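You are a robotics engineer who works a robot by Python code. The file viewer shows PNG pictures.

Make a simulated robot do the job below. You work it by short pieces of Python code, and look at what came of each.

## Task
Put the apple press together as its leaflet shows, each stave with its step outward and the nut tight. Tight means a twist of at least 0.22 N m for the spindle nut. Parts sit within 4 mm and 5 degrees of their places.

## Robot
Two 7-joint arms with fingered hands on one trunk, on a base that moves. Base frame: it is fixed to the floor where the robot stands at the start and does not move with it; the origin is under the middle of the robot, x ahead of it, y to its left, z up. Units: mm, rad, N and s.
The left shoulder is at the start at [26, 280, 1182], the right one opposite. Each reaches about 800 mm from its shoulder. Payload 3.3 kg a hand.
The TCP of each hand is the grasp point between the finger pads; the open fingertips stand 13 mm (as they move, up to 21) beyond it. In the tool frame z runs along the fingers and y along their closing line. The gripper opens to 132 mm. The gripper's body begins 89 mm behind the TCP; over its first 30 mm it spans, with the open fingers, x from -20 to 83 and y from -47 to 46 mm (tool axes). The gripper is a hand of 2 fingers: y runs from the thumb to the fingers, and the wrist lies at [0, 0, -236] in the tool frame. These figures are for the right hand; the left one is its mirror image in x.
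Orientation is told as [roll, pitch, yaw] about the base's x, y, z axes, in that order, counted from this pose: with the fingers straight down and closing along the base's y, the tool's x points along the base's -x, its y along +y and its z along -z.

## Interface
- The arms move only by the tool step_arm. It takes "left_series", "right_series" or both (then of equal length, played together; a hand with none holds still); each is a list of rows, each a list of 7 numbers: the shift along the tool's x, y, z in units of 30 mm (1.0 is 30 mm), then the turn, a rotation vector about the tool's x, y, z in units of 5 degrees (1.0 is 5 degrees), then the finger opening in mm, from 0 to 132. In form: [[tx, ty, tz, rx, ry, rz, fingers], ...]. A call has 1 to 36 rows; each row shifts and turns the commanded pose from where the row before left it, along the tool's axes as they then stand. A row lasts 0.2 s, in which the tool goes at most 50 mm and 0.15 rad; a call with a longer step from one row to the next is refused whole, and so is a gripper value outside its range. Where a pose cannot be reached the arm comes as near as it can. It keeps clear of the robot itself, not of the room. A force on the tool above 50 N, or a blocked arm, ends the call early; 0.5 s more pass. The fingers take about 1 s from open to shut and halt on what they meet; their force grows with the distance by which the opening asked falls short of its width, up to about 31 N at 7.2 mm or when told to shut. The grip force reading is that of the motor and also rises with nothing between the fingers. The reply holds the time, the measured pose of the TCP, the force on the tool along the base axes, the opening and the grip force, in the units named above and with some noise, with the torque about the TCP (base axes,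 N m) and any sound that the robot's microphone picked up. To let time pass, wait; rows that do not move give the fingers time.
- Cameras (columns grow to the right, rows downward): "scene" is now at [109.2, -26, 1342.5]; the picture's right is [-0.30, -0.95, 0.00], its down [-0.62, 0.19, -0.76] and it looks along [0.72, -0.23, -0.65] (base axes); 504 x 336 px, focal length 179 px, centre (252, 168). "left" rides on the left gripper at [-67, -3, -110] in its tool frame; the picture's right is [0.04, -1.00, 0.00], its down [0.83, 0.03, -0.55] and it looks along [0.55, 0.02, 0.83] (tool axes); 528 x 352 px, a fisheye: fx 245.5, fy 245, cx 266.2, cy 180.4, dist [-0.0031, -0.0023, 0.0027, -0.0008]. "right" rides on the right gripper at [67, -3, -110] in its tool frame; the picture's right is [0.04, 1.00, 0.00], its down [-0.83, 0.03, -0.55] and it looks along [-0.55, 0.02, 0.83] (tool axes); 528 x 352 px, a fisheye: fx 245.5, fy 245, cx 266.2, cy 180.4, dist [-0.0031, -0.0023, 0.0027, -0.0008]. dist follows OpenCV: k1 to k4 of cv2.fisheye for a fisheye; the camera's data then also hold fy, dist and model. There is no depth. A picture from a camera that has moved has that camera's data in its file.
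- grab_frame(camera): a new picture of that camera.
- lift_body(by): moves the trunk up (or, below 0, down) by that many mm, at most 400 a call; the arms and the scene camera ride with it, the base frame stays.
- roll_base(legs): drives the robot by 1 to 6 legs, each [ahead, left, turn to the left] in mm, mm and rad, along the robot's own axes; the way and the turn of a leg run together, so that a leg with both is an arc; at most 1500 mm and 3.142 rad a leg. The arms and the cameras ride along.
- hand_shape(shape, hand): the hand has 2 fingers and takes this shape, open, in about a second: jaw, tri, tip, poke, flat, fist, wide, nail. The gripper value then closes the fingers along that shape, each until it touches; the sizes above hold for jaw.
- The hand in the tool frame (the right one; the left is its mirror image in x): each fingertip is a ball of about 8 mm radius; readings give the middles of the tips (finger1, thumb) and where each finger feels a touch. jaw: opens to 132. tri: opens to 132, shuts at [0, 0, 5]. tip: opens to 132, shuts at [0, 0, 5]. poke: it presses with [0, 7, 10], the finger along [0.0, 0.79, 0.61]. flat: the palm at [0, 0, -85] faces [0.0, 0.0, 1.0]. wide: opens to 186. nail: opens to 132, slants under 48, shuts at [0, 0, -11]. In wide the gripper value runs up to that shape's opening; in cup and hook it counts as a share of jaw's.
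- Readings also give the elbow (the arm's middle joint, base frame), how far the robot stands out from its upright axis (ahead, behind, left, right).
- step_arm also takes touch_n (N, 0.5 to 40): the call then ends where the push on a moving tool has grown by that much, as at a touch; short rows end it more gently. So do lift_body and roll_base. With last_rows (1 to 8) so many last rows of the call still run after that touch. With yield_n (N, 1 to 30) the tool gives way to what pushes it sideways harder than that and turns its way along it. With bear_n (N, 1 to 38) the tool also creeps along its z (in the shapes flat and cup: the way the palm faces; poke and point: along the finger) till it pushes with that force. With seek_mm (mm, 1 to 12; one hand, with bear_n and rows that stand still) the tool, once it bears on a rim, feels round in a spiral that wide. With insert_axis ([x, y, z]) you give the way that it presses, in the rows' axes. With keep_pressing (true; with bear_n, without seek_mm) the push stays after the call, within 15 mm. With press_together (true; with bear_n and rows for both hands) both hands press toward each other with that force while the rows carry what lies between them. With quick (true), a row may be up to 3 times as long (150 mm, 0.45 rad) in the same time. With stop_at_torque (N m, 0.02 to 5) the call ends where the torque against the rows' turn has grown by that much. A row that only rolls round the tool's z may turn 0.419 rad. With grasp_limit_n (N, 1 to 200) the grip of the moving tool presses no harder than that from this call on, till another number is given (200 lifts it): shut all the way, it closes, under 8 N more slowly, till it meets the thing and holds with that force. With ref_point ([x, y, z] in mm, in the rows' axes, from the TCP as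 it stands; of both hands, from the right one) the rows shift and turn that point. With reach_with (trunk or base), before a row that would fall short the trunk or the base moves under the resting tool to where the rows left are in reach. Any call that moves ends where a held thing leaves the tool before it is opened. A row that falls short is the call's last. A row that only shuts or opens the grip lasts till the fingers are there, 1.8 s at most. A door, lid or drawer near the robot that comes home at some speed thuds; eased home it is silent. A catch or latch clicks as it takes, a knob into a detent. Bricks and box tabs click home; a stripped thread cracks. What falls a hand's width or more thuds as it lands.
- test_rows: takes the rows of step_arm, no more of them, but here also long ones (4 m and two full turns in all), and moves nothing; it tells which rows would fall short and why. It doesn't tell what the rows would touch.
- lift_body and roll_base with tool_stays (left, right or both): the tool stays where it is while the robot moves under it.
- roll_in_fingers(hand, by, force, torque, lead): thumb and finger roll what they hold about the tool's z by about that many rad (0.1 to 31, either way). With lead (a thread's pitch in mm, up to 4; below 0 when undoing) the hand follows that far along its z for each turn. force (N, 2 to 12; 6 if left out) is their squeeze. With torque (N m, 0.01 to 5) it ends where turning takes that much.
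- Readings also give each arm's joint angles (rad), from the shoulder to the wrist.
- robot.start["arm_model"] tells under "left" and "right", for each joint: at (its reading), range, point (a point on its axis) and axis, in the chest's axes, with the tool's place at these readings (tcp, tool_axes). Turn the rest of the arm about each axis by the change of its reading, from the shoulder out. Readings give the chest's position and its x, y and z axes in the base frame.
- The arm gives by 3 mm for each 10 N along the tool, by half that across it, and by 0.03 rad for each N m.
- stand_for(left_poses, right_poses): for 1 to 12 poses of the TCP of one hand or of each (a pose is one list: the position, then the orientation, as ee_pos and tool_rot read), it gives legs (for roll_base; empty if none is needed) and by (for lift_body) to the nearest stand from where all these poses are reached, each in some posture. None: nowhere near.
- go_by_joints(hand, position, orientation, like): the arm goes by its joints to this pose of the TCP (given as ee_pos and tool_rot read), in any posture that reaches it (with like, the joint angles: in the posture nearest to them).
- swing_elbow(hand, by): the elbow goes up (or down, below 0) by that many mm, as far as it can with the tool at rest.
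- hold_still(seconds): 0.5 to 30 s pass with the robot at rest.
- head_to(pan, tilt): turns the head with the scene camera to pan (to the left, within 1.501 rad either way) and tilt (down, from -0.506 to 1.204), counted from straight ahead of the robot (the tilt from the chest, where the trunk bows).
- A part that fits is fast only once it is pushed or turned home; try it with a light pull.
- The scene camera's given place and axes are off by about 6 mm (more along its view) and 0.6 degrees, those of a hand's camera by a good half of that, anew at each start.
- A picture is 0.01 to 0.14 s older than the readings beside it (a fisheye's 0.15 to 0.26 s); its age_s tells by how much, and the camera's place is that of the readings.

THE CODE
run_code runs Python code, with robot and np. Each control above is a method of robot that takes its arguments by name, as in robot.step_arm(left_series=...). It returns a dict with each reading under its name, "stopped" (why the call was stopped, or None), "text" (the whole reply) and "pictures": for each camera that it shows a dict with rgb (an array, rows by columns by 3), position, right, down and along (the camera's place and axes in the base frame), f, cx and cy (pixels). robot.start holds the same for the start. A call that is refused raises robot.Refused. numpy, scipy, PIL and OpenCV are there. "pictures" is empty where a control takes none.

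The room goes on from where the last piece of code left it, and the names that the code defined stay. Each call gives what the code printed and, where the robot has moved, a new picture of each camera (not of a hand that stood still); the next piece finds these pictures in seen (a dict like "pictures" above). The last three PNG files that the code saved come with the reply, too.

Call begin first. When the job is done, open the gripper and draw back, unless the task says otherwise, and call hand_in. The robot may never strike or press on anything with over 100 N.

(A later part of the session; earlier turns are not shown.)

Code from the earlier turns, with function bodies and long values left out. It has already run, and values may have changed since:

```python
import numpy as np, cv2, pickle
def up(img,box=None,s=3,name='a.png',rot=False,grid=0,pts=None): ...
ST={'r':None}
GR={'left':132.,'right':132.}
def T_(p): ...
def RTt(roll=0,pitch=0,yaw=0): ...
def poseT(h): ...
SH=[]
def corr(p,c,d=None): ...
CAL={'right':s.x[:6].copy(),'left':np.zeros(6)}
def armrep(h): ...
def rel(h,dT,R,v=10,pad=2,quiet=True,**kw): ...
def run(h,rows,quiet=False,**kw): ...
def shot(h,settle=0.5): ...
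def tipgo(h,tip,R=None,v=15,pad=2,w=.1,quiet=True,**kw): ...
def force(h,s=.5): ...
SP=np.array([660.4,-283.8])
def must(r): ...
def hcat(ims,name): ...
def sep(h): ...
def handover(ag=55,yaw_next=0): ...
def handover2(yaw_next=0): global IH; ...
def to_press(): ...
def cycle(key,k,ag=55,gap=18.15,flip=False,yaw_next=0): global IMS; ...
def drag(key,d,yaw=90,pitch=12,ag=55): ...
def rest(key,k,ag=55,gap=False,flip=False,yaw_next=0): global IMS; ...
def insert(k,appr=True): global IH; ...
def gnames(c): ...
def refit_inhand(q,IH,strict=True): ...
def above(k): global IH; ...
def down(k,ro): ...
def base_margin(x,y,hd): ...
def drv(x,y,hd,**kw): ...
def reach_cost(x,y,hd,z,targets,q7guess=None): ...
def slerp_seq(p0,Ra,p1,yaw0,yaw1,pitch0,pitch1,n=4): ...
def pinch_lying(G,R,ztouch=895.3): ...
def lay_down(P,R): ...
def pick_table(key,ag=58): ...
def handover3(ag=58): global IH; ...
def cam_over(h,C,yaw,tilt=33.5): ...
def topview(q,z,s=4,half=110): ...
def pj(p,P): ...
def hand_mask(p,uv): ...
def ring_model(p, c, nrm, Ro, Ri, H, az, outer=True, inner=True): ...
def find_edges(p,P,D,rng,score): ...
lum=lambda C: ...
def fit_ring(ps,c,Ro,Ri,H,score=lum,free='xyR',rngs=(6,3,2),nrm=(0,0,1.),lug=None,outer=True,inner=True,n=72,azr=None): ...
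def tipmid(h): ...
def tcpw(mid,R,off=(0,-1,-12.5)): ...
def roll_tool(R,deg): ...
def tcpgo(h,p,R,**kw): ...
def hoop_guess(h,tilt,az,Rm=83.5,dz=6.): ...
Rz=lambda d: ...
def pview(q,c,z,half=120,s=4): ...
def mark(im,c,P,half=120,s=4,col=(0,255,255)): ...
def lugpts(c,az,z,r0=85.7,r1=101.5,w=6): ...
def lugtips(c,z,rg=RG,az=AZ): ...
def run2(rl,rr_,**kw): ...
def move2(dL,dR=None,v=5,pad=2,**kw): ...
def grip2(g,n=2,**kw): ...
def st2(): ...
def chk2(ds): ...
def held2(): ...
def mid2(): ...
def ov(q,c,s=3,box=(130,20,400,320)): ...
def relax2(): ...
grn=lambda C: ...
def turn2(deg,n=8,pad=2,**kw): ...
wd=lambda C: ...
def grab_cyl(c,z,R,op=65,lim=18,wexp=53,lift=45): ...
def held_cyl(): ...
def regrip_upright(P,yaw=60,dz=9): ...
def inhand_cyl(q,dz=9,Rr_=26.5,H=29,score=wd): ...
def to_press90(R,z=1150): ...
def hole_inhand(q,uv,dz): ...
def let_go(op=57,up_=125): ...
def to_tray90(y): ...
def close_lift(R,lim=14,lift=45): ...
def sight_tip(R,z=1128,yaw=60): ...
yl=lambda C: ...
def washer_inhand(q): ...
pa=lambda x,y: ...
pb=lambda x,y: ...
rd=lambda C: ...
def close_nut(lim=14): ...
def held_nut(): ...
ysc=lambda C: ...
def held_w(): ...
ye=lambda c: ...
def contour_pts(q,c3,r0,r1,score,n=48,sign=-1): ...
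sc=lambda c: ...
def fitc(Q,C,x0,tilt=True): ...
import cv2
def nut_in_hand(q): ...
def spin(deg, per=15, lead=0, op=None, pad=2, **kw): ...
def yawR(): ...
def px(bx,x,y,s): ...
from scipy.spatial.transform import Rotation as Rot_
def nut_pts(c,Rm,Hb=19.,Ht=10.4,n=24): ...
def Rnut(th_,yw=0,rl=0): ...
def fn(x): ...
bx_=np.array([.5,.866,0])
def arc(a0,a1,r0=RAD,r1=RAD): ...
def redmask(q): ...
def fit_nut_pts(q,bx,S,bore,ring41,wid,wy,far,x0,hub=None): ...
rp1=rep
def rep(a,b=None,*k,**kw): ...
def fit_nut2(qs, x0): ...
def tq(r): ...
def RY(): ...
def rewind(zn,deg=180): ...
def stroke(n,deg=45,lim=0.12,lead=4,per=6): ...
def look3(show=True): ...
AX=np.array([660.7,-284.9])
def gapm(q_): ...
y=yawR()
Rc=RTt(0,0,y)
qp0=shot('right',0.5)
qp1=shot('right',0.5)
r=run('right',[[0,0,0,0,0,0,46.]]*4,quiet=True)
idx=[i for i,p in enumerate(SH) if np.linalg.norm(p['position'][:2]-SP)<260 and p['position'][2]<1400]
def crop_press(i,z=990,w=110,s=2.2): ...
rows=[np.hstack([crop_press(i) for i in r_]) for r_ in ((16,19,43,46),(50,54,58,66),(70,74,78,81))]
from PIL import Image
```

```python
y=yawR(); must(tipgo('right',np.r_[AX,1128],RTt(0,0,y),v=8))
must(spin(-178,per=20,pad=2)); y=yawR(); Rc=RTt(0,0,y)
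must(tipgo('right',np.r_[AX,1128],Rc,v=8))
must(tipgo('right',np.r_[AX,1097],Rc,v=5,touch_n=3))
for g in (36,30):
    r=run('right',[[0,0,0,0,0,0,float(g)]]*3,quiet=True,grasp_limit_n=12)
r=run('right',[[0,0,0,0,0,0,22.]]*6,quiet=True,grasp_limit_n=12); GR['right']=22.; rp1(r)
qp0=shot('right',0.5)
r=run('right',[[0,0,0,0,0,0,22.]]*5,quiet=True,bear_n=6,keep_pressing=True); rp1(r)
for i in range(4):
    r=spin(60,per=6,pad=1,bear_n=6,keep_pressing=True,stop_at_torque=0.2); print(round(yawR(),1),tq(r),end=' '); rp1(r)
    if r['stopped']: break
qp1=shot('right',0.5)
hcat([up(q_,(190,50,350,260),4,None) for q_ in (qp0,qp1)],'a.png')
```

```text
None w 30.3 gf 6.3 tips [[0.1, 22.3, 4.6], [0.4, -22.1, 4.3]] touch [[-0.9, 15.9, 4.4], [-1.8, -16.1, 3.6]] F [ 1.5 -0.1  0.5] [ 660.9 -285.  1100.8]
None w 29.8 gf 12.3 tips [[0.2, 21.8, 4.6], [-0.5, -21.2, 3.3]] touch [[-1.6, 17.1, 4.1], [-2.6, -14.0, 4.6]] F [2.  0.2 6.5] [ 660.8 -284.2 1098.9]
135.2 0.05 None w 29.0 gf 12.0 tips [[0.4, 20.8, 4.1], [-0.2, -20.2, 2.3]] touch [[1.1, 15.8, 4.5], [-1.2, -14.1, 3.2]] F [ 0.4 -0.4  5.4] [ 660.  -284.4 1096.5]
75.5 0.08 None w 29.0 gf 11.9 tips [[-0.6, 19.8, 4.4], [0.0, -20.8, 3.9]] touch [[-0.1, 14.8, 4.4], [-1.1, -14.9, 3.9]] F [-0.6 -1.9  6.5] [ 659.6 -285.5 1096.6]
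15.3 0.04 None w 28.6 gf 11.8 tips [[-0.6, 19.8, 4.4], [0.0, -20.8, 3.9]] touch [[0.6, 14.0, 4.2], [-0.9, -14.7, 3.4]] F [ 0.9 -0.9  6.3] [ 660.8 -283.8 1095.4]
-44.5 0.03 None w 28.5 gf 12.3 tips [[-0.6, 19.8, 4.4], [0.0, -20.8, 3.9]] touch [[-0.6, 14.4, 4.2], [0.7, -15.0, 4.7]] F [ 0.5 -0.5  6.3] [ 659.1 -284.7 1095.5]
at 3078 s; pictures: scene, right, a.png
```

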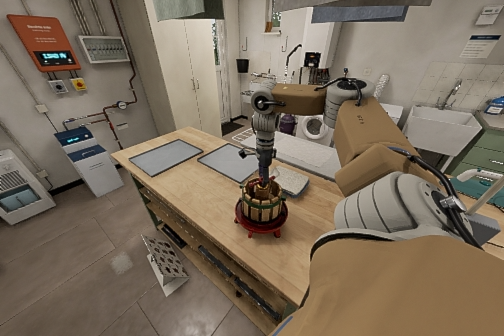

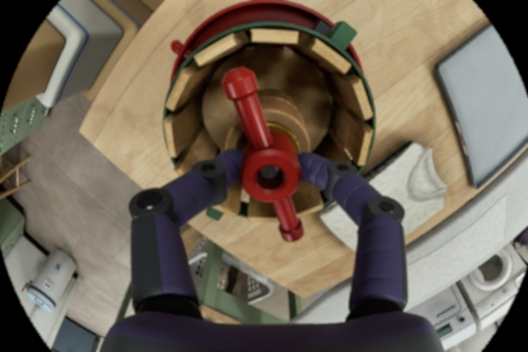

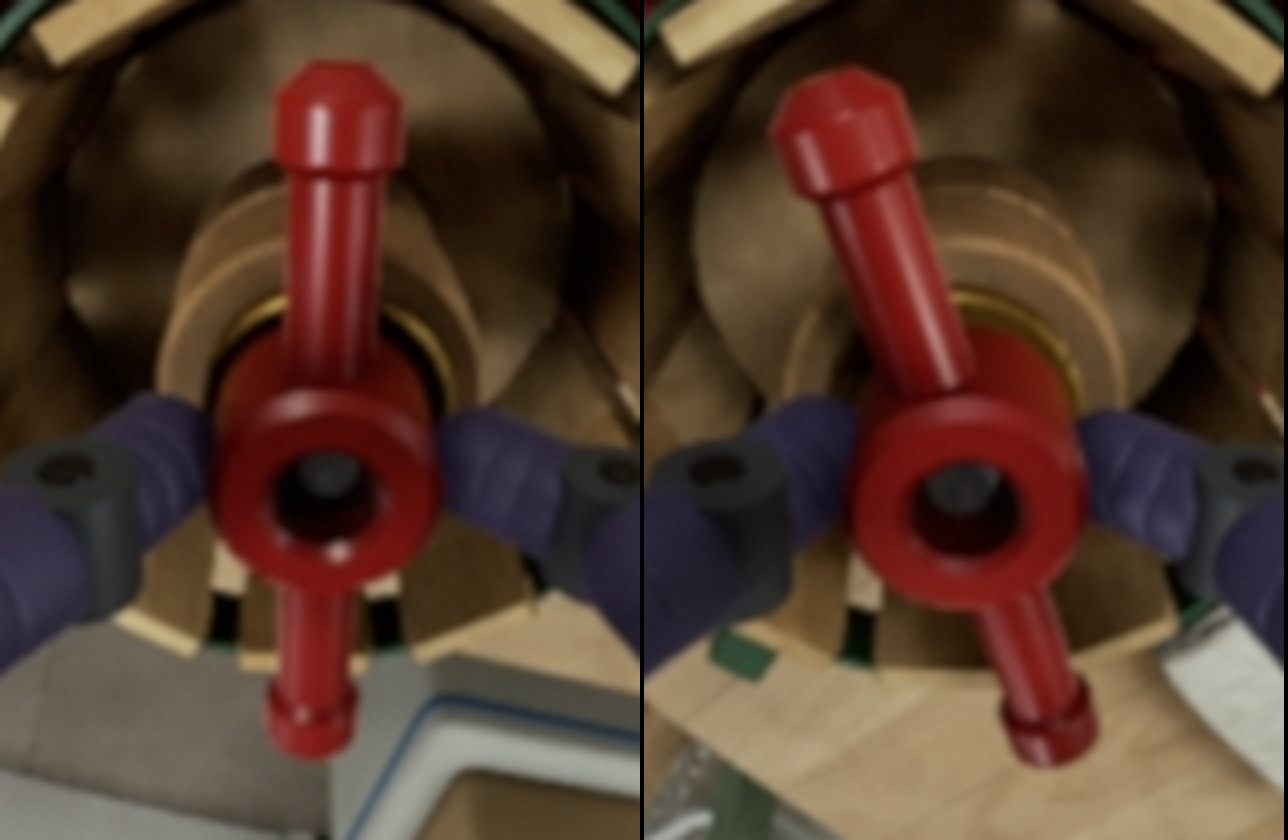

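```python
Rc=RY()
for i in range(3):
    r=rel('right',[0,0,1.8],Rc,v=.9,pad=3); rp1(r)
    if force('right')[2]<-4.5: break
r=rel('right',[0,0,-1.8*(i+1)+1.5],Rc,v=1.5,pad=2); rp1(r)
r=run('right',[[0,0,0,0,0,0,46.]]*4,quiet=True); GR['right']=46.; rp1(r)
y=yawR(); must(tipgo('right',np.r_[AX,1130],RTt(0,0,y),v=8)); print(y)
```

```text
None w 28.3 gf 12.0 tips [[-0.6, 19.8, 4.4], [0.0, -20.8, 3.9]] touch [[-0.2, 14.3, 4.5], [-0.1, -14.1, 4.4]] F [-0.7 -1.4  3.2] [ 659.4 -284.6 1096.7]
None w 29.0 gf 5.6 tips [[-0.3, 20.3, 4.7], [0.3, -22.2, 4.7]] touch [[-0.5, 13.6, 5.8], [0.3, -14.8, 3.8]] F [-1.5 -0.4  0.2] [ 659.7 -285.  1097.7]
None w 27.3 gf 5.6 tips [[-0.4, 20.0, 4.6], [0.3, -22.2, 4.7]] touch [[-0.1, 14.6, 5.5], [0.0, -15.2, 4.3]] F [-0.6 -0.5  0.1] [ 659.8 -284.8 1099.1]
None w 27.6 gf 11.8 tips [[0.2, 20.9, 4.7], [-0.1, -20.7, 4.0]] touch [[0.2, 14.0, 4.2], [-0.1, -15.0, 3.0]] F [-1.6 -1.   2.3] [ 660.  -285.  1095.4]
None w 46.3 gf 0.0 tips [[-0.2, 31.2, 6.1], [0.6, -32.1, 3.7]] touch None F [ 0.3 -0.2 -0.3] [ 660.  -285.  1095.4]
-44.548069621894776
at 3090 s; pictures: scene, right
```

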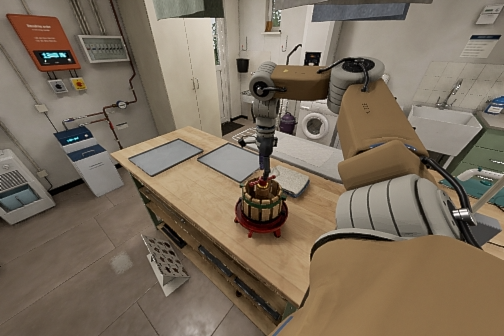

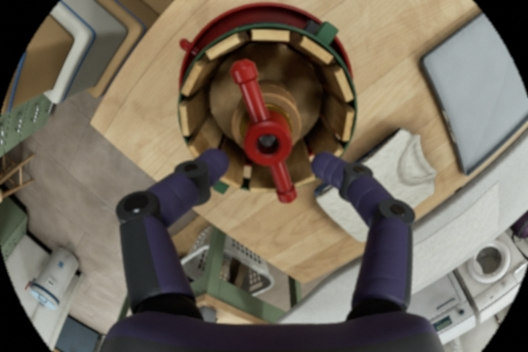

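```python
def cq(i): return corr(SH[i],CAL[SH[i]['h']])
def ticks(q_,bx,s,zs,ax=SP,extra=None):
    im=np.ascontiguousarray(np.array(up(q_,bx,s,None,pts=extra)))
    for z_ in zs:
        u,v=pj(q_,np.r_[ax,z_])[0]; x_=int((u-bx[0]+.5)*s); y_=int((v-bx[1]+.5)*s)
        cv2.line(im,(x_-6,y_),(x_+6,y_),(0,255,0),1); cv2.putText(im,str(z_),(x_+40,y_+4),0,.4,(255,255,0),1)
    return im
ims=[]
for i in (19,58,78):
    q_=cq(i); u,v=pj(q_,np.r_[SP,990])[0]; bx=(int(u)-80,max(0,int(v)-100),int(u)+80,max(0,int(v)-100)+200); print(i,np.round(q_['position']),bx)
    ims.append(ticks(q_,bx,4,range(910,1101,10)))
hcat(ims,'a.png')
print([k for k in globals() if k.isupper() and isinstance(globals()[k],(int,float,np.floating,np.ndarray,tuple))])
```

```text
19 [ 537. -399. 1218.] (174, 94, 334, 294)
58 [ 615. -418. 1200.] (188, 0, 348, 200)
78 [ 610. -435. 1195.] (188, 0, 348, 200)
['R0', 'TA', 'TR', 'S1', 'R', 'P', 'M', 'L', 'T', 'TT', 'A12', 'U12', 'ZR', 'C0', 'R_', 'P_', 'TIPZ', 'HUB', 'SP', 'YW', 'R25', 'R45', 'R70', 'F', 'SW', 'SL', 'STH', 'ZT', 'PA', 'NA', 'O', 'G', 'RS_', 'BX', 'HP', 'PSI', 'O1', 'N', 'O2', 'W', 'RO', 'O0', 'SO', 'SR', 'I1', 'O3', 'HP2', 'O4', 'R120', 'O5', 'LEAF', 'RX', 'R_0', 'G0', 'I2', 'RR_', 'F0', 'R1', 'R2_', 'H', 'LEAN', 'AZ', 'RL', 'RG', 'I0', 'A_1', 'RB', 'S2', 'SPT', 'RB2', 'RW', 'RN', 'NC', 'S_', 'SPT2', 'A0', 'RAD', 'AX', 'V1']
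at 3090 s; pictures: a.png
```

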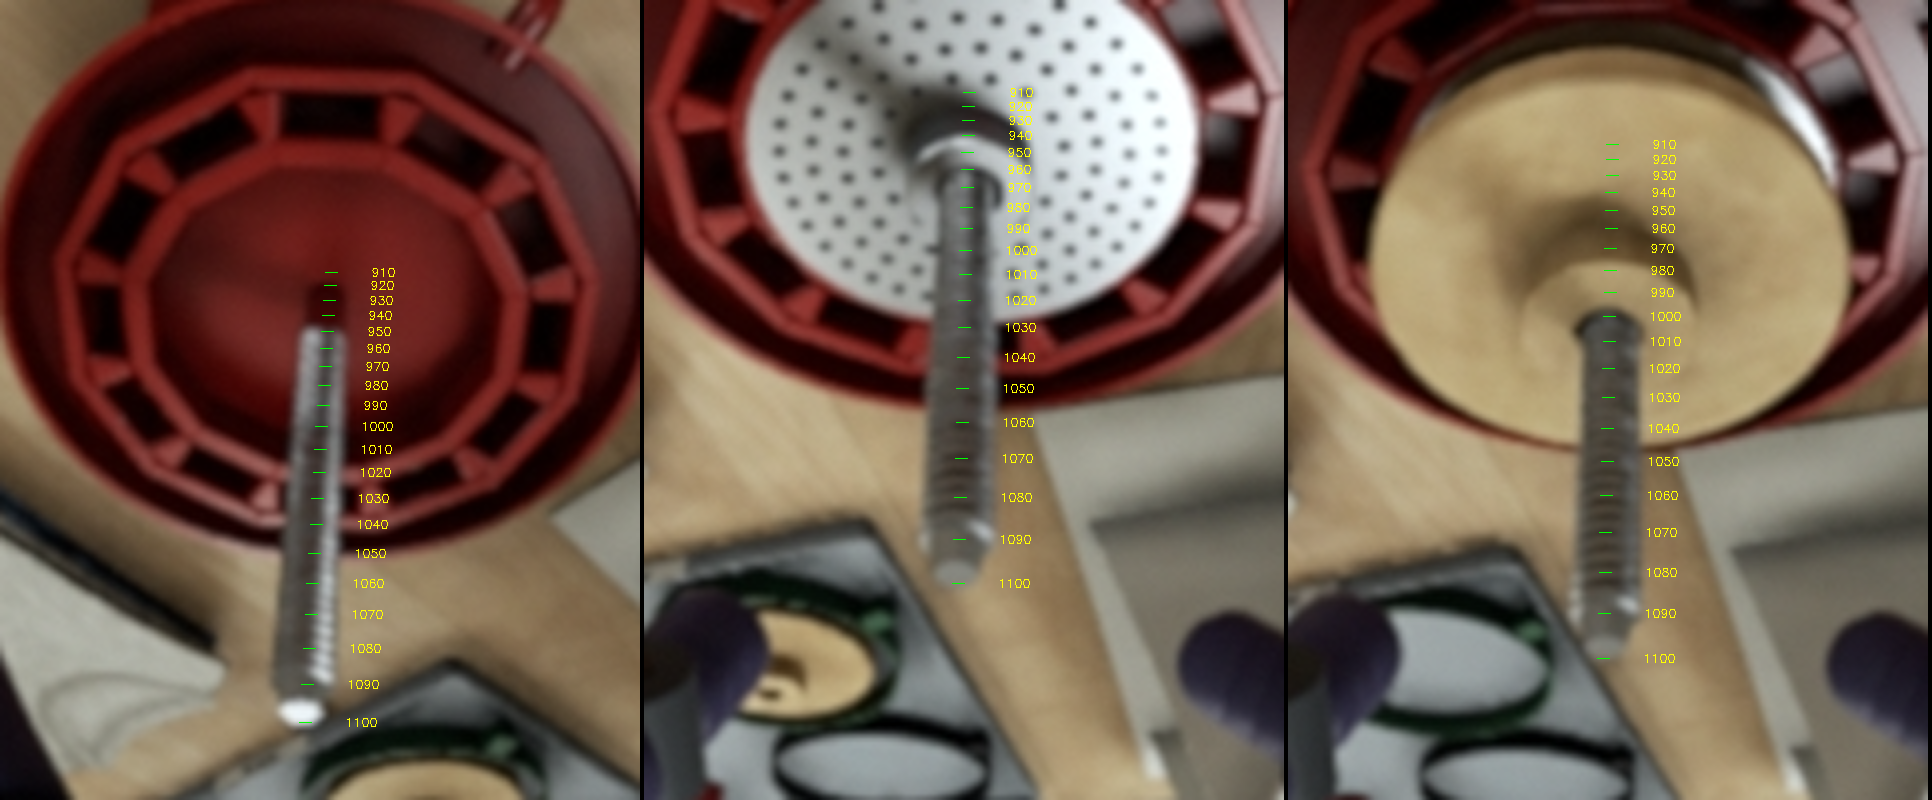

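```python
y=yawR(); must(spin(-(242-y),per=20,pad=2)); print(yawR()); armrep('right')
r=run('right',[[0,0,0,0,0,0,126.]]*5,quiet=True); GR['right']=126.
Rc=RY()
must(tipgo('right',np.r_[AX,1128],Rc,v=8)); A=shot('right',0.7)
must(tipgo('right',np.r_[AX,1128]-bx_*45,Rc,v=10)); B=shot('right',0.7)
xx_,n_,res=fit_nut2([A,B],np.r_[AX,1096,152.5,0,0]); print(np.round(xx_,2),n_,res)
Rm=Rz(xx_[3])@Rot_.from_rotvec([xx_[4],xx_[5],0]).as_matrix()
ims=[]
for q_ in (A,B):
    u,v=pj(q_,np.r_[AX,1096])[0]; ims.append(up(q_,(int(u)-110,int(v)-50,int(u)+110,int(v)+50),6,None,pts=pj(q_,nut_pts(xx_[:3],Rm,Hb=17))))
Image.fromarray(np.vstack([np.array(i) for i in ims])).save('a.png')
```

```text
-117.98717612474226
   q [ 2.42  1.02 -2.58  1.54 -1.35  0.4  -2.31] elbow [ 653. -497. 1465.] chest z 1359.2
[ 659.85 -284.88 1097.68  155.05   -0.04    0.01] [37, 34] 0.40527079246255304
at 3099 s; pictures: scene, right, a.png
```

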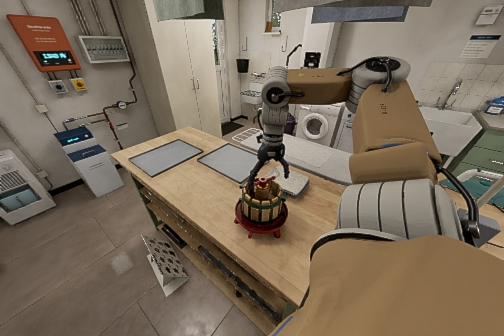

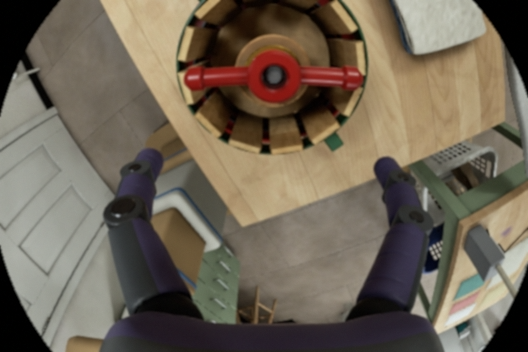

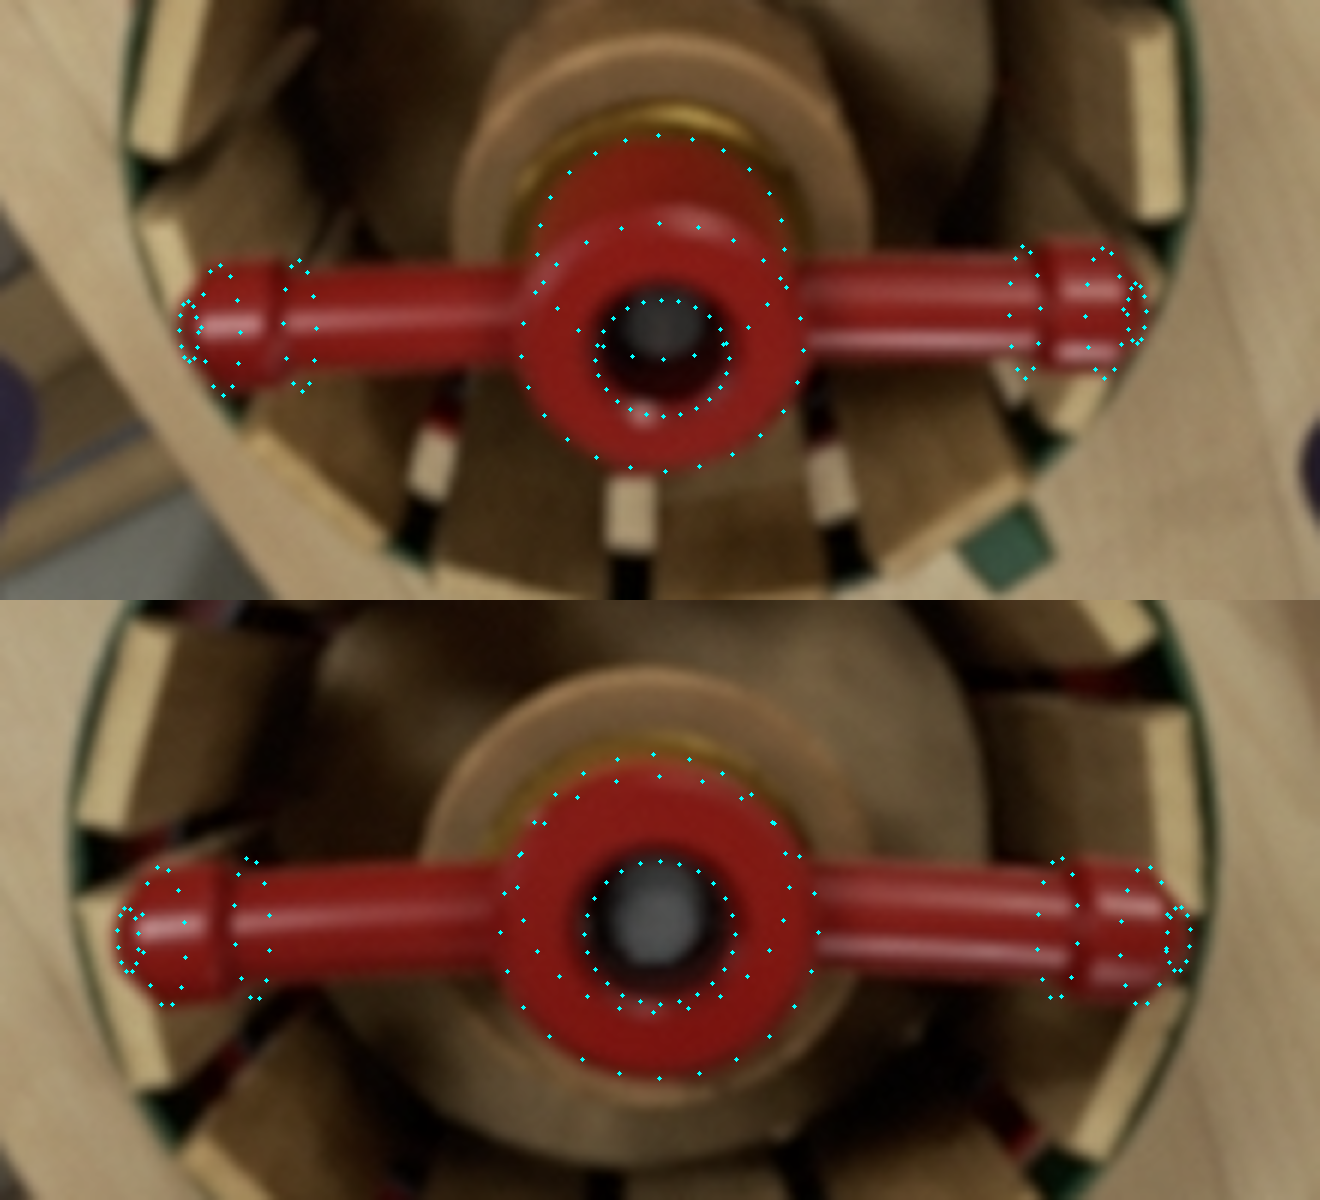

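```python
Rc=RTt(0,0,245); AX=np.array([660.2,-284.9])
must(tipgo('right',np.r_[AX,1125],Rc,v=10))
must(tipgo('right',np.r_[AX,1095],Rc,v=5,touch_n=3)); print(ST['r']['right_fingertips'],poseT('right')[0])
for g in (118,112):
    r=run('right',[[0,0,0,0,0,0,float(g)]]*3,quiet=True,grasp_limit_n=10); rp1(r)
r=run('right',[[0,0,0,0,0,0,102.]]*6,quiet=True,grasp_limit_n=10); GR['right']=102.; rp1(r)
qp0=shot('right',0.5); up(qp0,(120,80,420,240),5,'a.png')
```

```text
[[0.6, 71.0, 4.1], [-0.2, -72.2, 4.2]] [ 660.34 -285.02 1099.53]
None w 111.6 gf 1.4 tips [[0.4, 62.9, 5.5], [-0.3, -64.2, 4.8]] touch [[-0.5, 55.4, 6.5], None] F [ 0.1 -0.1  0. ] [ 660.3 -285.  1099.5]
None w 112.4 gf 0.1 tips [[-0.6, 64.1, 5.1], [0.2, -64.5, 5.1]] touch None F [-0.  0. -0.] [ 660.3 -285.  1099.5]
None w 107.3 gf 9.3 tips [[0.0, 61.8, 5.1], [0.1, -62.3, 5.1]] touch [[0.1, 55.8, 5.0], [0.0, -56.0, 2.9]] F [0.  0.2 1. ] [ 660.3 -285.  1099.5]
at 3109 s; pictures: scene, right, a.png
```

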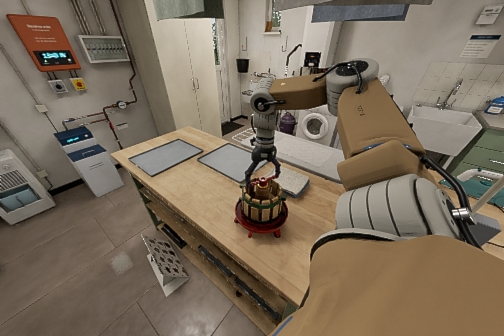

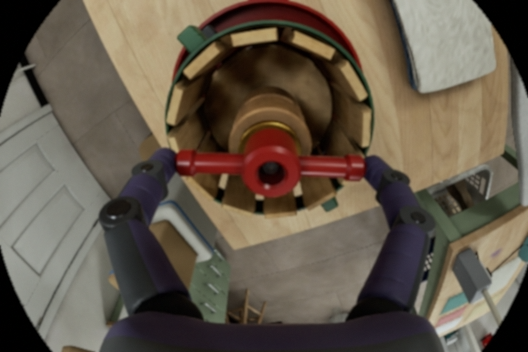

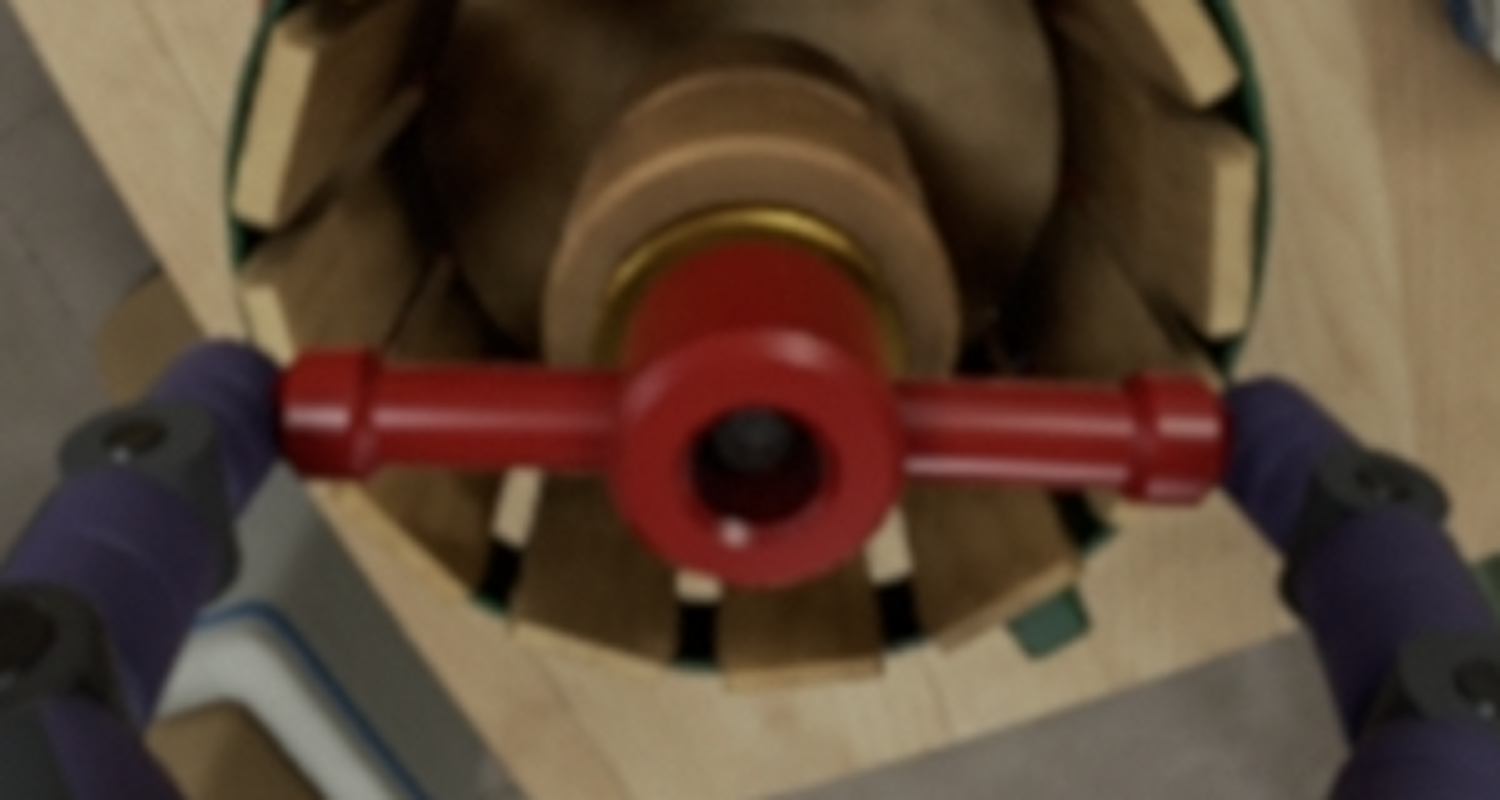

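```python
def sl(r):
    t=r.get('right_touch'); print('z %.1f'%poseT('right')[0][2],'F',np.round(force('right'),1),'M',np.round(T_(r['right_moment']),2),'gf',r['right_gripper_force'],t,r['stopped'],[l for l in r['text'].split('\n') if any(w in l for w in ('click','sound','hear','crack','thud'))])
IM=[]
for i in range(7):
    r=rel('right',[0,0,2.],Rc,v=1,pad=3); sl(r)
    if i in (2,6): IM.append(up(shot('right',0.3),(160,80,380,220),4,None))
    if r['stopped'] or force('right')[2]<-4.5: break
hcat(IM,'a.png') if IM else None
```

```text
z 1101.5 F [-0.1  0.1 -2.1] M [ 0.01  0.   -0.02] gf 9.7 [[-0.4, 55.4, 5.2], [0.1, -56.8, 2.9]] None []
z 1103.5 F [-0.3 -0.1 -2.4] M [ 0.01 -0.02  0.03] gf 10.1 [[0.3, 56.0, 5.5], [-0.5, -56.2, 4.2]] None []
z 1105.3 F [ 0.3  0.3 -2. ] M [ 0.01 -0.05  0.01] gf 10.2 [[0.0, 55.7, 4.9], [0.1, -56.0, 2.9]] None []
z 1107.0 F [ 0.1  0.1 -1.7] M [0.06 0.   0.02] gf 10.2 [[-0.1, 55.9, 4.4], [0.4, -55.7, 3.4]] None []
z 1109.0 F [ 0.  -0.1 -1.6] M [-0.03  0.03  0.03] gf 10.0 [[0.6, 56.0, 5.1], [-0.4, -56.0, 2.8]] None []
z 1111.0 F [ 0.   0.1 -2.3] M [-0.    0.02  0.01] gf 10.1 [[0.1, 55.8, 5.4], [-0.5, -56.1, 3.6]] None []
z 1113.1 F [ 0.  -0.5  0.2] M [-0.02 -0.01  0.01] gf 9.8 [[0.3, 55.5, 4.4], [-0.1, -56.1, 3.1]] None []
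at 3125 s; pictures: scene, right, a.png
```

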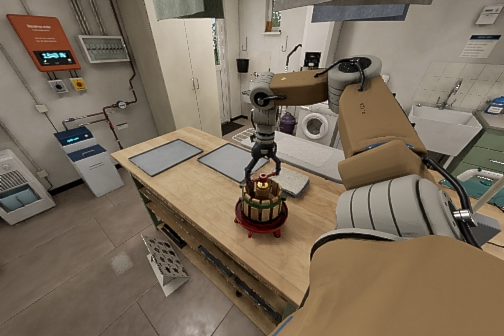

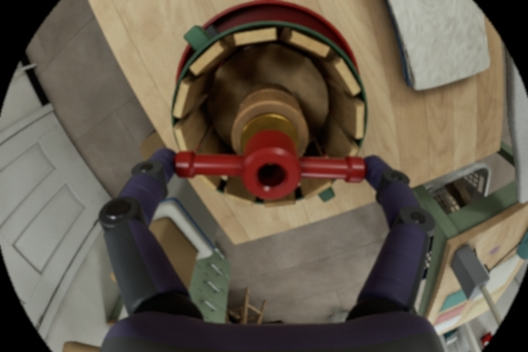

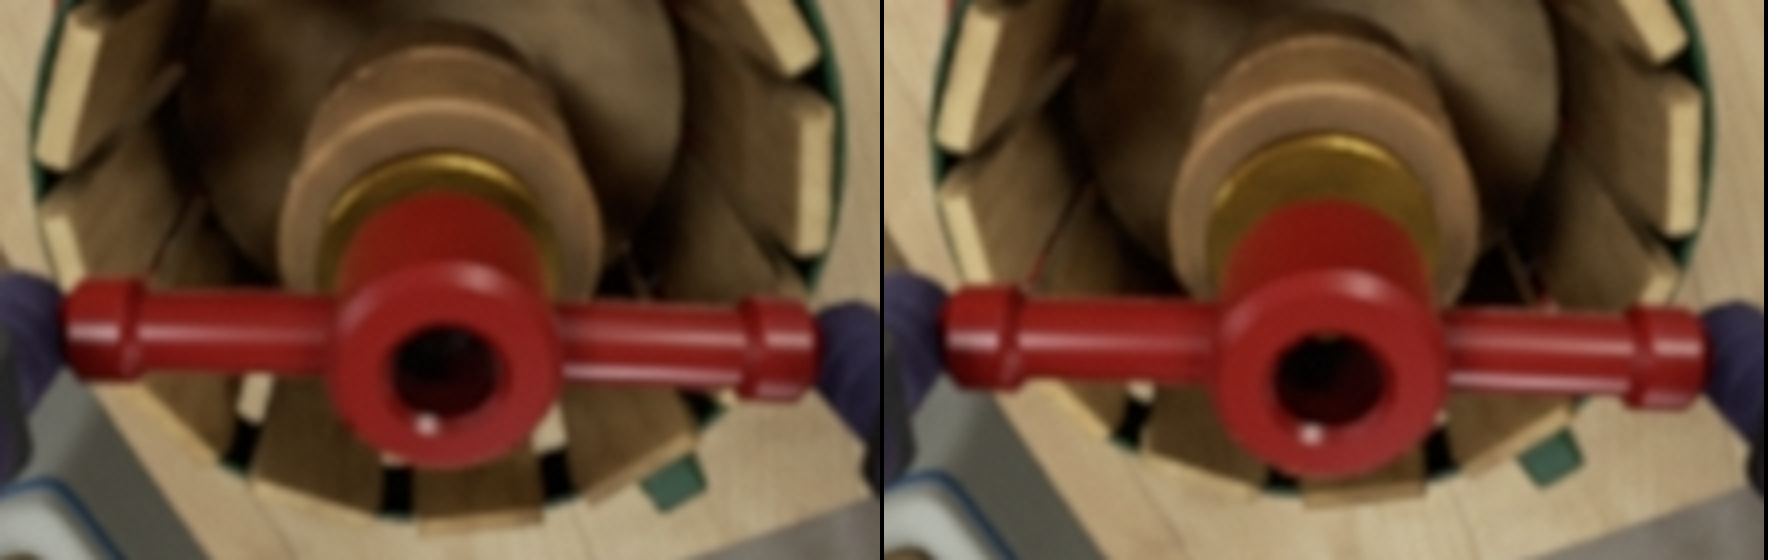

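```python
for i in range(2):
    r=rel('right',[0,0,-1.],Rc,v=.5,pad=3); sl(r)
    if r['stopped'] or force('right')[2]>4: break
up(shot('right',0.3),(160,80,380,220),4,'a.png')
```

```text
z 1112.3 F [-1.7 -0.7  2. ] M [-0.   -0.03  0.01] gf 9.6 [[0.9, 56.3, 5.3], [0.0, -56.2, 3.4]] None []
z 1111.6 F [ 0.2 -1.3  3.9] M [-0.02 -0.05  0.03] gf 10.6 [[0.0, 56.3, 4.9], [0.2, -56.2, 2.7]] None []
at 3130 s; pictures: scene, a.png
```

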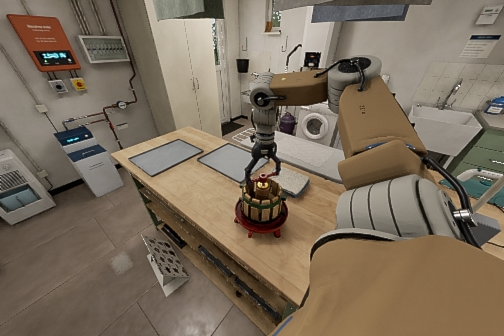

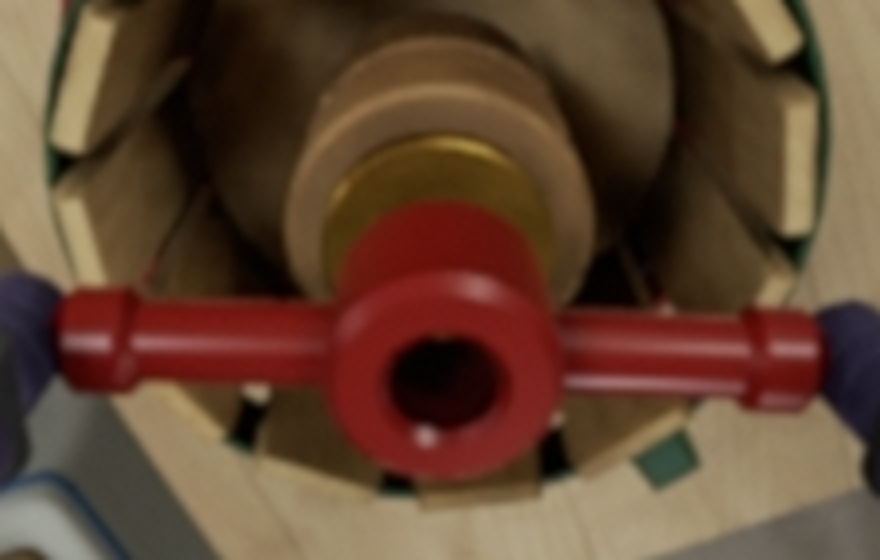

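```python
for i in range(5):
    r=spin(58,per=6,pad=1,bear_n=3,keep_pressing=True,stop_at_torque=0.2); print(round(yawR(),1),end=' '); sl(r)
    if r['stopped']: break
print(r['right_joint angles'])
up(shot('right',0.3),(160,80,380,220),4,'a.png')
```

```text
-173.0 z 1113.0 F [-0.2  0.6  3. ] M [ 0.04 -0.01 -0.01] gf 10.0 [[1.2, 55.9, 5.0], [0.1, -55.4, 2.8]] None []
128.7 z 1111.4 F [ 1.4 -0.5  2.9] M [ 0.02 -0.05  0.03] gf 10.3 [[-0.4, 55.9, 5.2], [0.0, -55.7, 2.7]] None []
70.9 z 1111.1 F [-0.7 -2.6  3. ] M [ 0.    0.06 -0.03] gf 10.2 [[-0.3, 55.6, 5.2], [0.4, -55.9, 3.6]] None []
12.8 z 1111.1 F [-1.3 -2.3  1.9] M [0.08 0.03 0.04] gf 10.1 [[-0.2, 56.2, 5.8], [0.0, -55.7, 2.8]] None []
-45.3 z 1110.4 F [ 0.7 -1.4  2.9] M [ 0.02 -0.    0.03] gf 10.0 [[-0.2, 55.8, 4.8], [0.5, -56.4, 2.8]] None []
[2.182, 1.129, -2.234, 1.499, -1.487, 0.25, 2.651]
at 3145 s; pictures: scene, right, a.png
```

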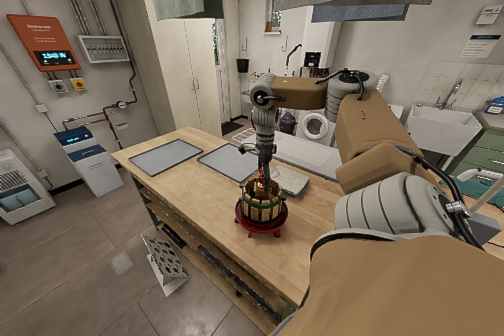

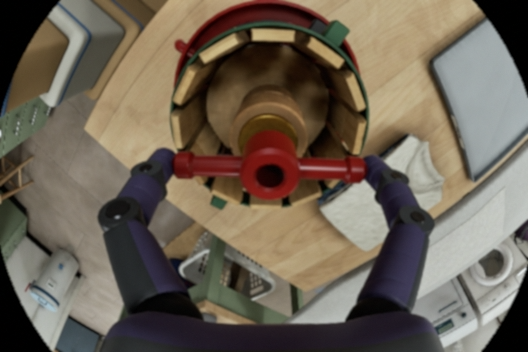

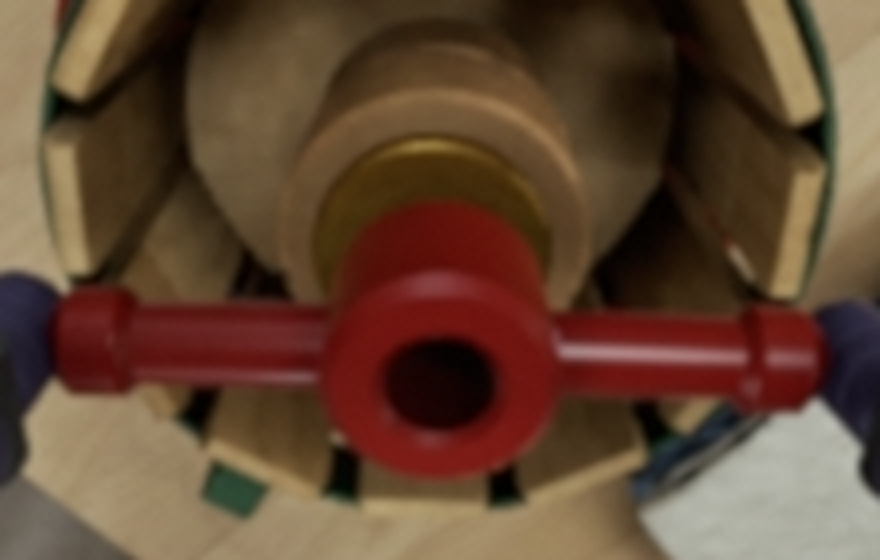

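```python
Rc=RY()
for i in range(4):
    r=rel('right',[0,0,1.2],Rc,v=.6,pad=3); sl(r)
    if r['stopped'] or force('right')[2]<-3.8: break
ups=1.2*(i+1)
r=rel('right',[0,0,-(ups-1.5)],Rc,v=1,pad=3); sl(r)
```

```text
z 1111.1 F [ 0.8 -1.8  0.7] M [ 0.01 -0.01 -0.06] gf 10.1 [[0.3, 56.1, 6.4], [0.2, -56.2, 3.1]] None []
z 1111.6 F [ 0.1 -1.8 -2.6] M [ 0.01 -0.05 -0.01] gf 9.9 [[0.0, 56.3, 6.6], [0.0, -56.5, 3.8]] None []
z 1112.2 F [ 0.2 -2.1 -4.3] M [ 0.02 -0.06 -0.02] gf 9.6 [[0.5, 54.9, 5.9], [-0.4, -57.5, 2.7]] None []
z 1110.0 F [ 0.9 -0.8  1.4] M [ 0.02 -0.01 -0.03] gf 9.7 [[0.5, 54.9, 6.1], [0.2, -57.0, 3.0]] None []
at 3153 s; pictures: scene
```

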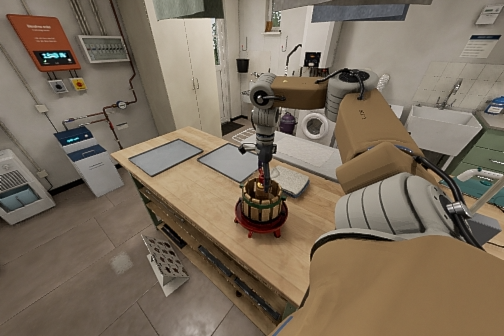

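```python
r=run('right',[[0,0,0,0,0,0,126.]]*4,quiet=True); GR['right']=126.
y=yawR(); must(tipgo('right',np.r_[AX,1140],RTt(0,0,y),v=8))
r=run('right',[[0,0,0,0,0,0,46.]]*5,quiet=True); GR['right']=46.
BAR=44.7; BZ=1106.0; TURN=290.
def wr_stroke(yend=-50,lim=0.12,per=7):
    global BAR,BZ,TURN
    yc=(BAR+115)%180; yc=yc+180 if yc<60 else yc; ys=yc+25
    y=yawR(); y=y+360 if y<-70 else y
    must(spin(-(ys-y),per=20,pad=2)); Rc=RY()
    must(tipgo('right',np.r_[AX,BZ+30],Rc,v=8)); q_=shot('right',0.5)
    must(tipgo('right',np.r_[AX,BZ+1],Rc,v=6,touch_n=3))
    tot=ys-yend; n=int(np.ceil(tot/100)); y=ys
    for i in range(n):
        r=spin(tot/n,per=per,pad=1,lead=3,stop_at_torque=lim); y=yawR(); y=y+360 if y<-70 else y; print(round(y),end=' '); sl(r)
        if r['stopped']: break
    d=max(0,yc-y); BAR=(BAR-d)%180; BZ-=3*d/360; TURN+=d
    if r['stopped']: return r,q_
    must(spin(-18,per=9,pad=1)); must(tipgo('right',np.r_[AX,BZ+32],RY(),v=8)); return r,q_
for k in range(3):
    r,q_=wr_stroke(); print('turned',round(TURN),'bar z',round(BZ,1),gapm(q_))
    if r['stopped']: break
up(shot('right',0.4),(160,60,380,220),4,'a.png')
```

```text
107 z 1111.3 F [-0.1  0.2  0.3] M [ 0.04 -0.02  0.02] gf 0.1 [[-6.2, 24.6, 5.0], None] None []
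28 z 1110.1 F [ 0.7 -0.4 -0.1] M [-0.01  0.02  0.03] gf 0.0 [None, [7.5, -28.1, 5.4]] None []
-50 z 1109.3 F [ 0.3 -1.3  0.1] M [ 0.   -0.01  0.04] gf 0.1 [None, [6.7, -28.3, 5.2]] None []
turned 500 bar z 1104.3 (np.float64(1139.1), np.float64(-1.0), np.float64(1114.5))
87 z 1109.4 F [-0.4 -1.2  0. ] M [-0.02  0.01  0.02] gf 0.1 [[-5.6, 28.7, 5.0], None] None []
18 z 1107.3 F [-0.  -0.2  0. ] M [0.06 0.   0.08] gf 0.1 [[-7.0, 26.9, 4.3], [6.9, -27.4, 4.0]] None []
-50 z 1106.9 F [ 0.2 -0.8  0.3] M [ 0.04 -0.02  0.  ] gf 0.0 [None, [6.5, -28.3, 4.3]] None []
turned 680 bar z 1102.8 (np.float64(1138.3), np.float64(-1.1), np.float64(1114.4))
87 z 1107.8 F [-0.5 -1.  -0.1] M [-0.    0.02  0.04] gf 0.0 [[-5.9, 27.2, 5.9], None] None []
18 z 1107.1 F [ 0.3 -0.1  0.1] M [ 0.   -0.01  0.05] gf 0.1 [[-7.3, 27.9, 5.9], [6.7, -27.6, 5.3]] None []
-50 z 1107.0 F [ 0.5 -1.3  0. ] M [-0.02  0.    0.05] gf 0.0 [None, [6.2, -28.0, 4.6]] None []
turned 860 bar z 1101.3 (np.float64(1137.1), np.float64(-0.7), np.float64(1111.1))
at 3212 s; pictures: scene, right, a.png
```

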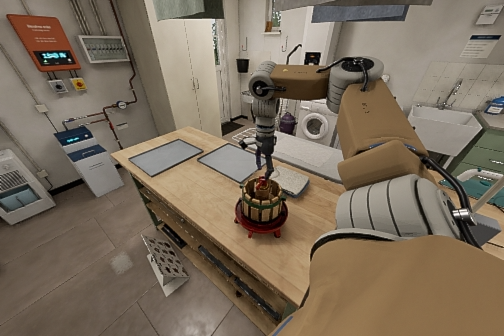

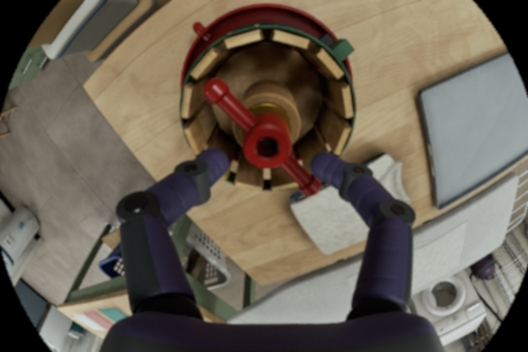

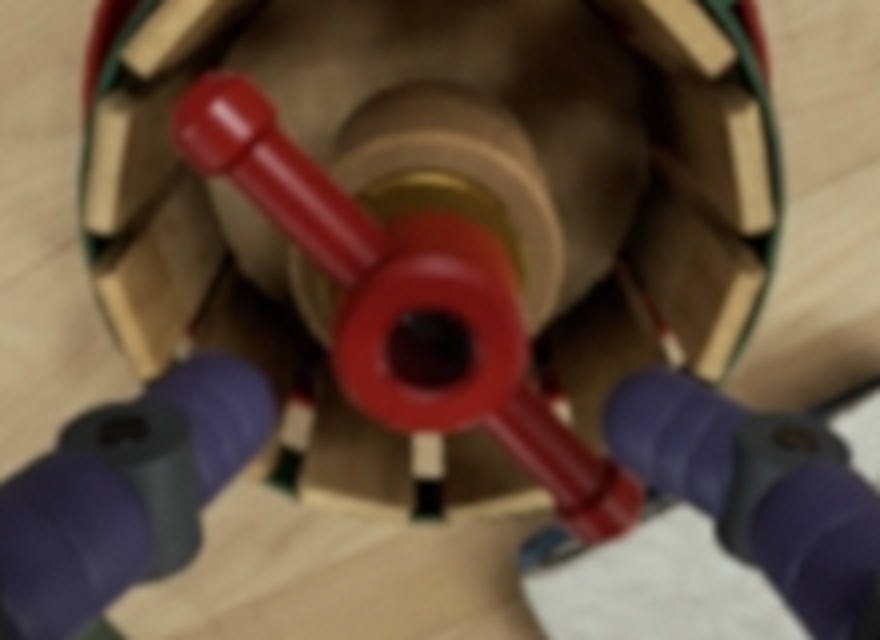

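```python
for k in range(4):
    r,q_=wr_stroke(per=7 if k<2 else 5); print('turned',round(TURN),'bar z',round(BZ,1),gapm(q_))
    if r['stopped']: break
up(shot('right',0.4),(160,60,380,220),4,'a.png')
```

```text
87 z 1107.1 F [ 0.   0.4 -0.2] M [0.02 0.03 0.02] gf 0.0 [[-6.7, 27.7, 6.4], [6.9, -27.9, 4.8]] None []
18 z 1105.4 F [ 0.3 -0.1 -0.4] M [ 0.   -0.01  0.02] gf 0.0 [[-8.0, 27.2, 5.0], [7.4, -28.6, 4.3]] None []
-50 z 1103.8 F [ 0.3 -0.9  0.8] M [-0.01  0.02  0.04] gf 0.1 [None, [7.4, -28.0, 4.7]] None []
turned 1040 bar z 1099.8 (np.float64(1136.2), np.float64(-0.7), np.float64(1110.0))
87 z 1104.2 F [-0.2 -0.9 -0.1] M [-0.02  0.    0.05] gf 0.0 [[-5.8, 28.4, 5.2], None] None []
18 z 1103.2 F [ 0.2 -0.2 -0.1] M [-0.01  0.01  0.  ] gf 0.1 [[-6.4, 27.5, 5.9], [6.8, -27.7, 4.9]] None []
-50 z 1102.7 F [ 0.6 -1.  -0.4] M [0.02 0.   0.02] gf 0.1 [None, [7.2, -28.2, 4.5]] None []
turned 1220 bar z 1098.3 (np.float64(1134.2), np.float64(-0.2), np.float64(1109.3))
87 z 1103.2 F [-0.7 -0.7  0.2] M [-0.03 -0.05  0.01] gf 0.1 [[-5.2, 27.7, 6.0], None] None []
18 z 1103.6 F [ 0.7 -0.1 -0.1] M [-0.01  0.02  0.03] gf 0.1 [None, [7.7, -29.0, 7.4]] None []
-50 z 1103.5 F [ 0.7 -1.2  0. ] M [0.02 0.01 0.07] gf 0.0 [None, [6.4, -28.4, 6.8]] None []
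turned 1400 bar z 1096.8 (np.float64(1132.6), np.float64(0.5), np.float64(1109.0))
87 z 1100.9 F [-0.2 -0.7 -0.3] M [-0.08 -0.01  0.05] gf 0.0 [[-6.2, 28.6, 6.8], [7.0, -28.1, 5.5]] None []
right t 3274.6 pos [ 660.1 -284.3 1100.7] F [ 0.3 -1.2  1.4] M [-0.03 -0.02  0.04] w 45.8 gf 0.0 STOP: stopped in row 6 (right hand): the torque grew by the amount asked; the commanded pose is now the measured one
64 z 1100.7 F [ 0.1 -0.4  0.6] M [-0.03 -0.02  0.04] gf 0.0 [[-6.2, 27.3, 6.3], [7.0, -28.8, 5.8]] stopped in row 6 (right hand): the torque grew by the amount asked; the commanded pose is now the measured one []
turned 1466 bar z 1096.2 (np.float64(1131.1), np.float64(-0.7), np.float64(1107.4))
at 3276 s; pictures: scene, right, a.png
```

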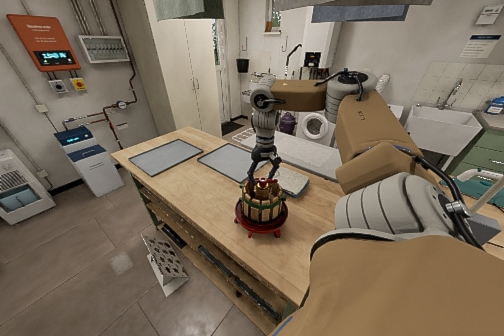

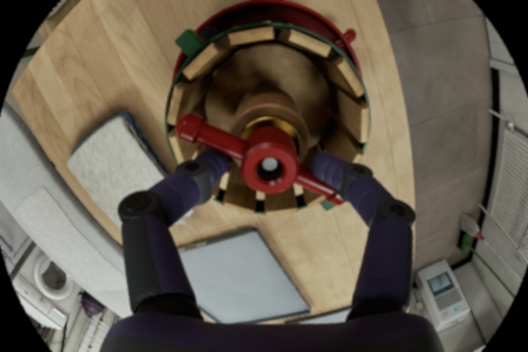

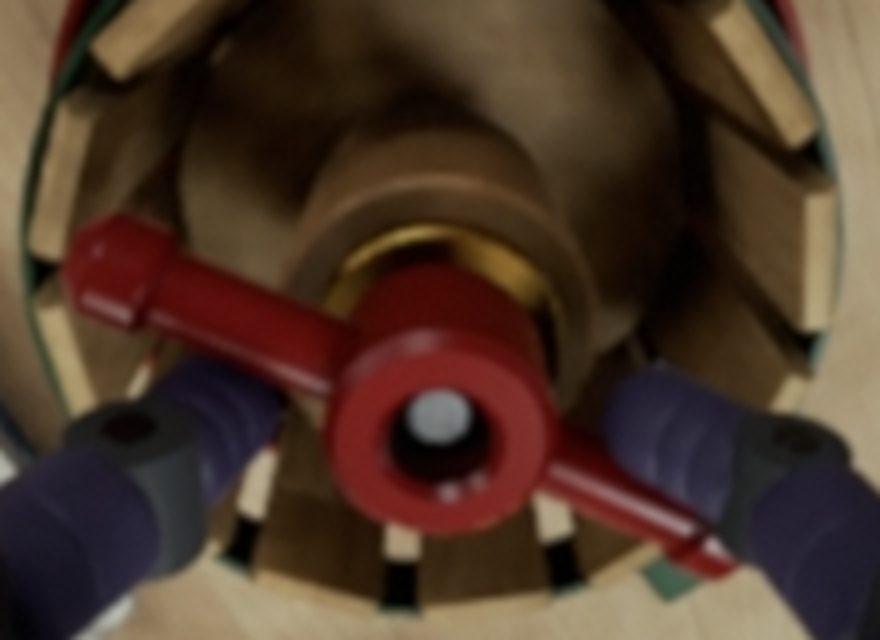

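```python
qT0=shot('right',0.3)
def mz(n=3):
    v=[]
    for _ in range(n):
        r=run('right',[[0,0,0,0,0,0,46.]],quiet=True); v.append(r['right_moment'][2])
    return np.mean(v),r
LOG=[]
for i in range(10):
    r=spin(3,per=1,pad=2,stop_at_torque=0.3); m,r2=mz(); LOG.append((yawR(),m))
    print(round(yawR(),1),'Mz %.3f'%m,r2.get('right_touch'),r2['right_fingertips'],r['stopped'],[l for l in r['text'].split('\n') if any(w in l for w in ('click','sound','hear','crack','thud'))])
    if m>0.27 or r['stopped']: break
qT1=shot('right',0.3)
hcat([up(q_,(140,0,400,240),3.5,None) for q_ in (qT0,qT1)],'a.png')
```

```text
60.8 Mz 0.227 [[-5.2, 28.9, 5.6], [6.2, -29.1, 5.9]] [[0.4, 30.9, 5.4], [0.0, -30.7, 4.7]] None []
58.4 Mz 0.260 [[-4.4, 29.1, 7.4], [5.9, -28.9, 6.6]] [[0.4, 30.9, 5.4], [0.0, -30.7, 4.7]] None []
55.4 Mz 0.300 [[-4.8, 28.3, 6.0], [6.4, -29.5, 6.5]] [[0.4, 30.9, 5.4], [-0.4, -31.7, 4.6]] None []
at 3284 s; pictures: scene, right, a.png
```

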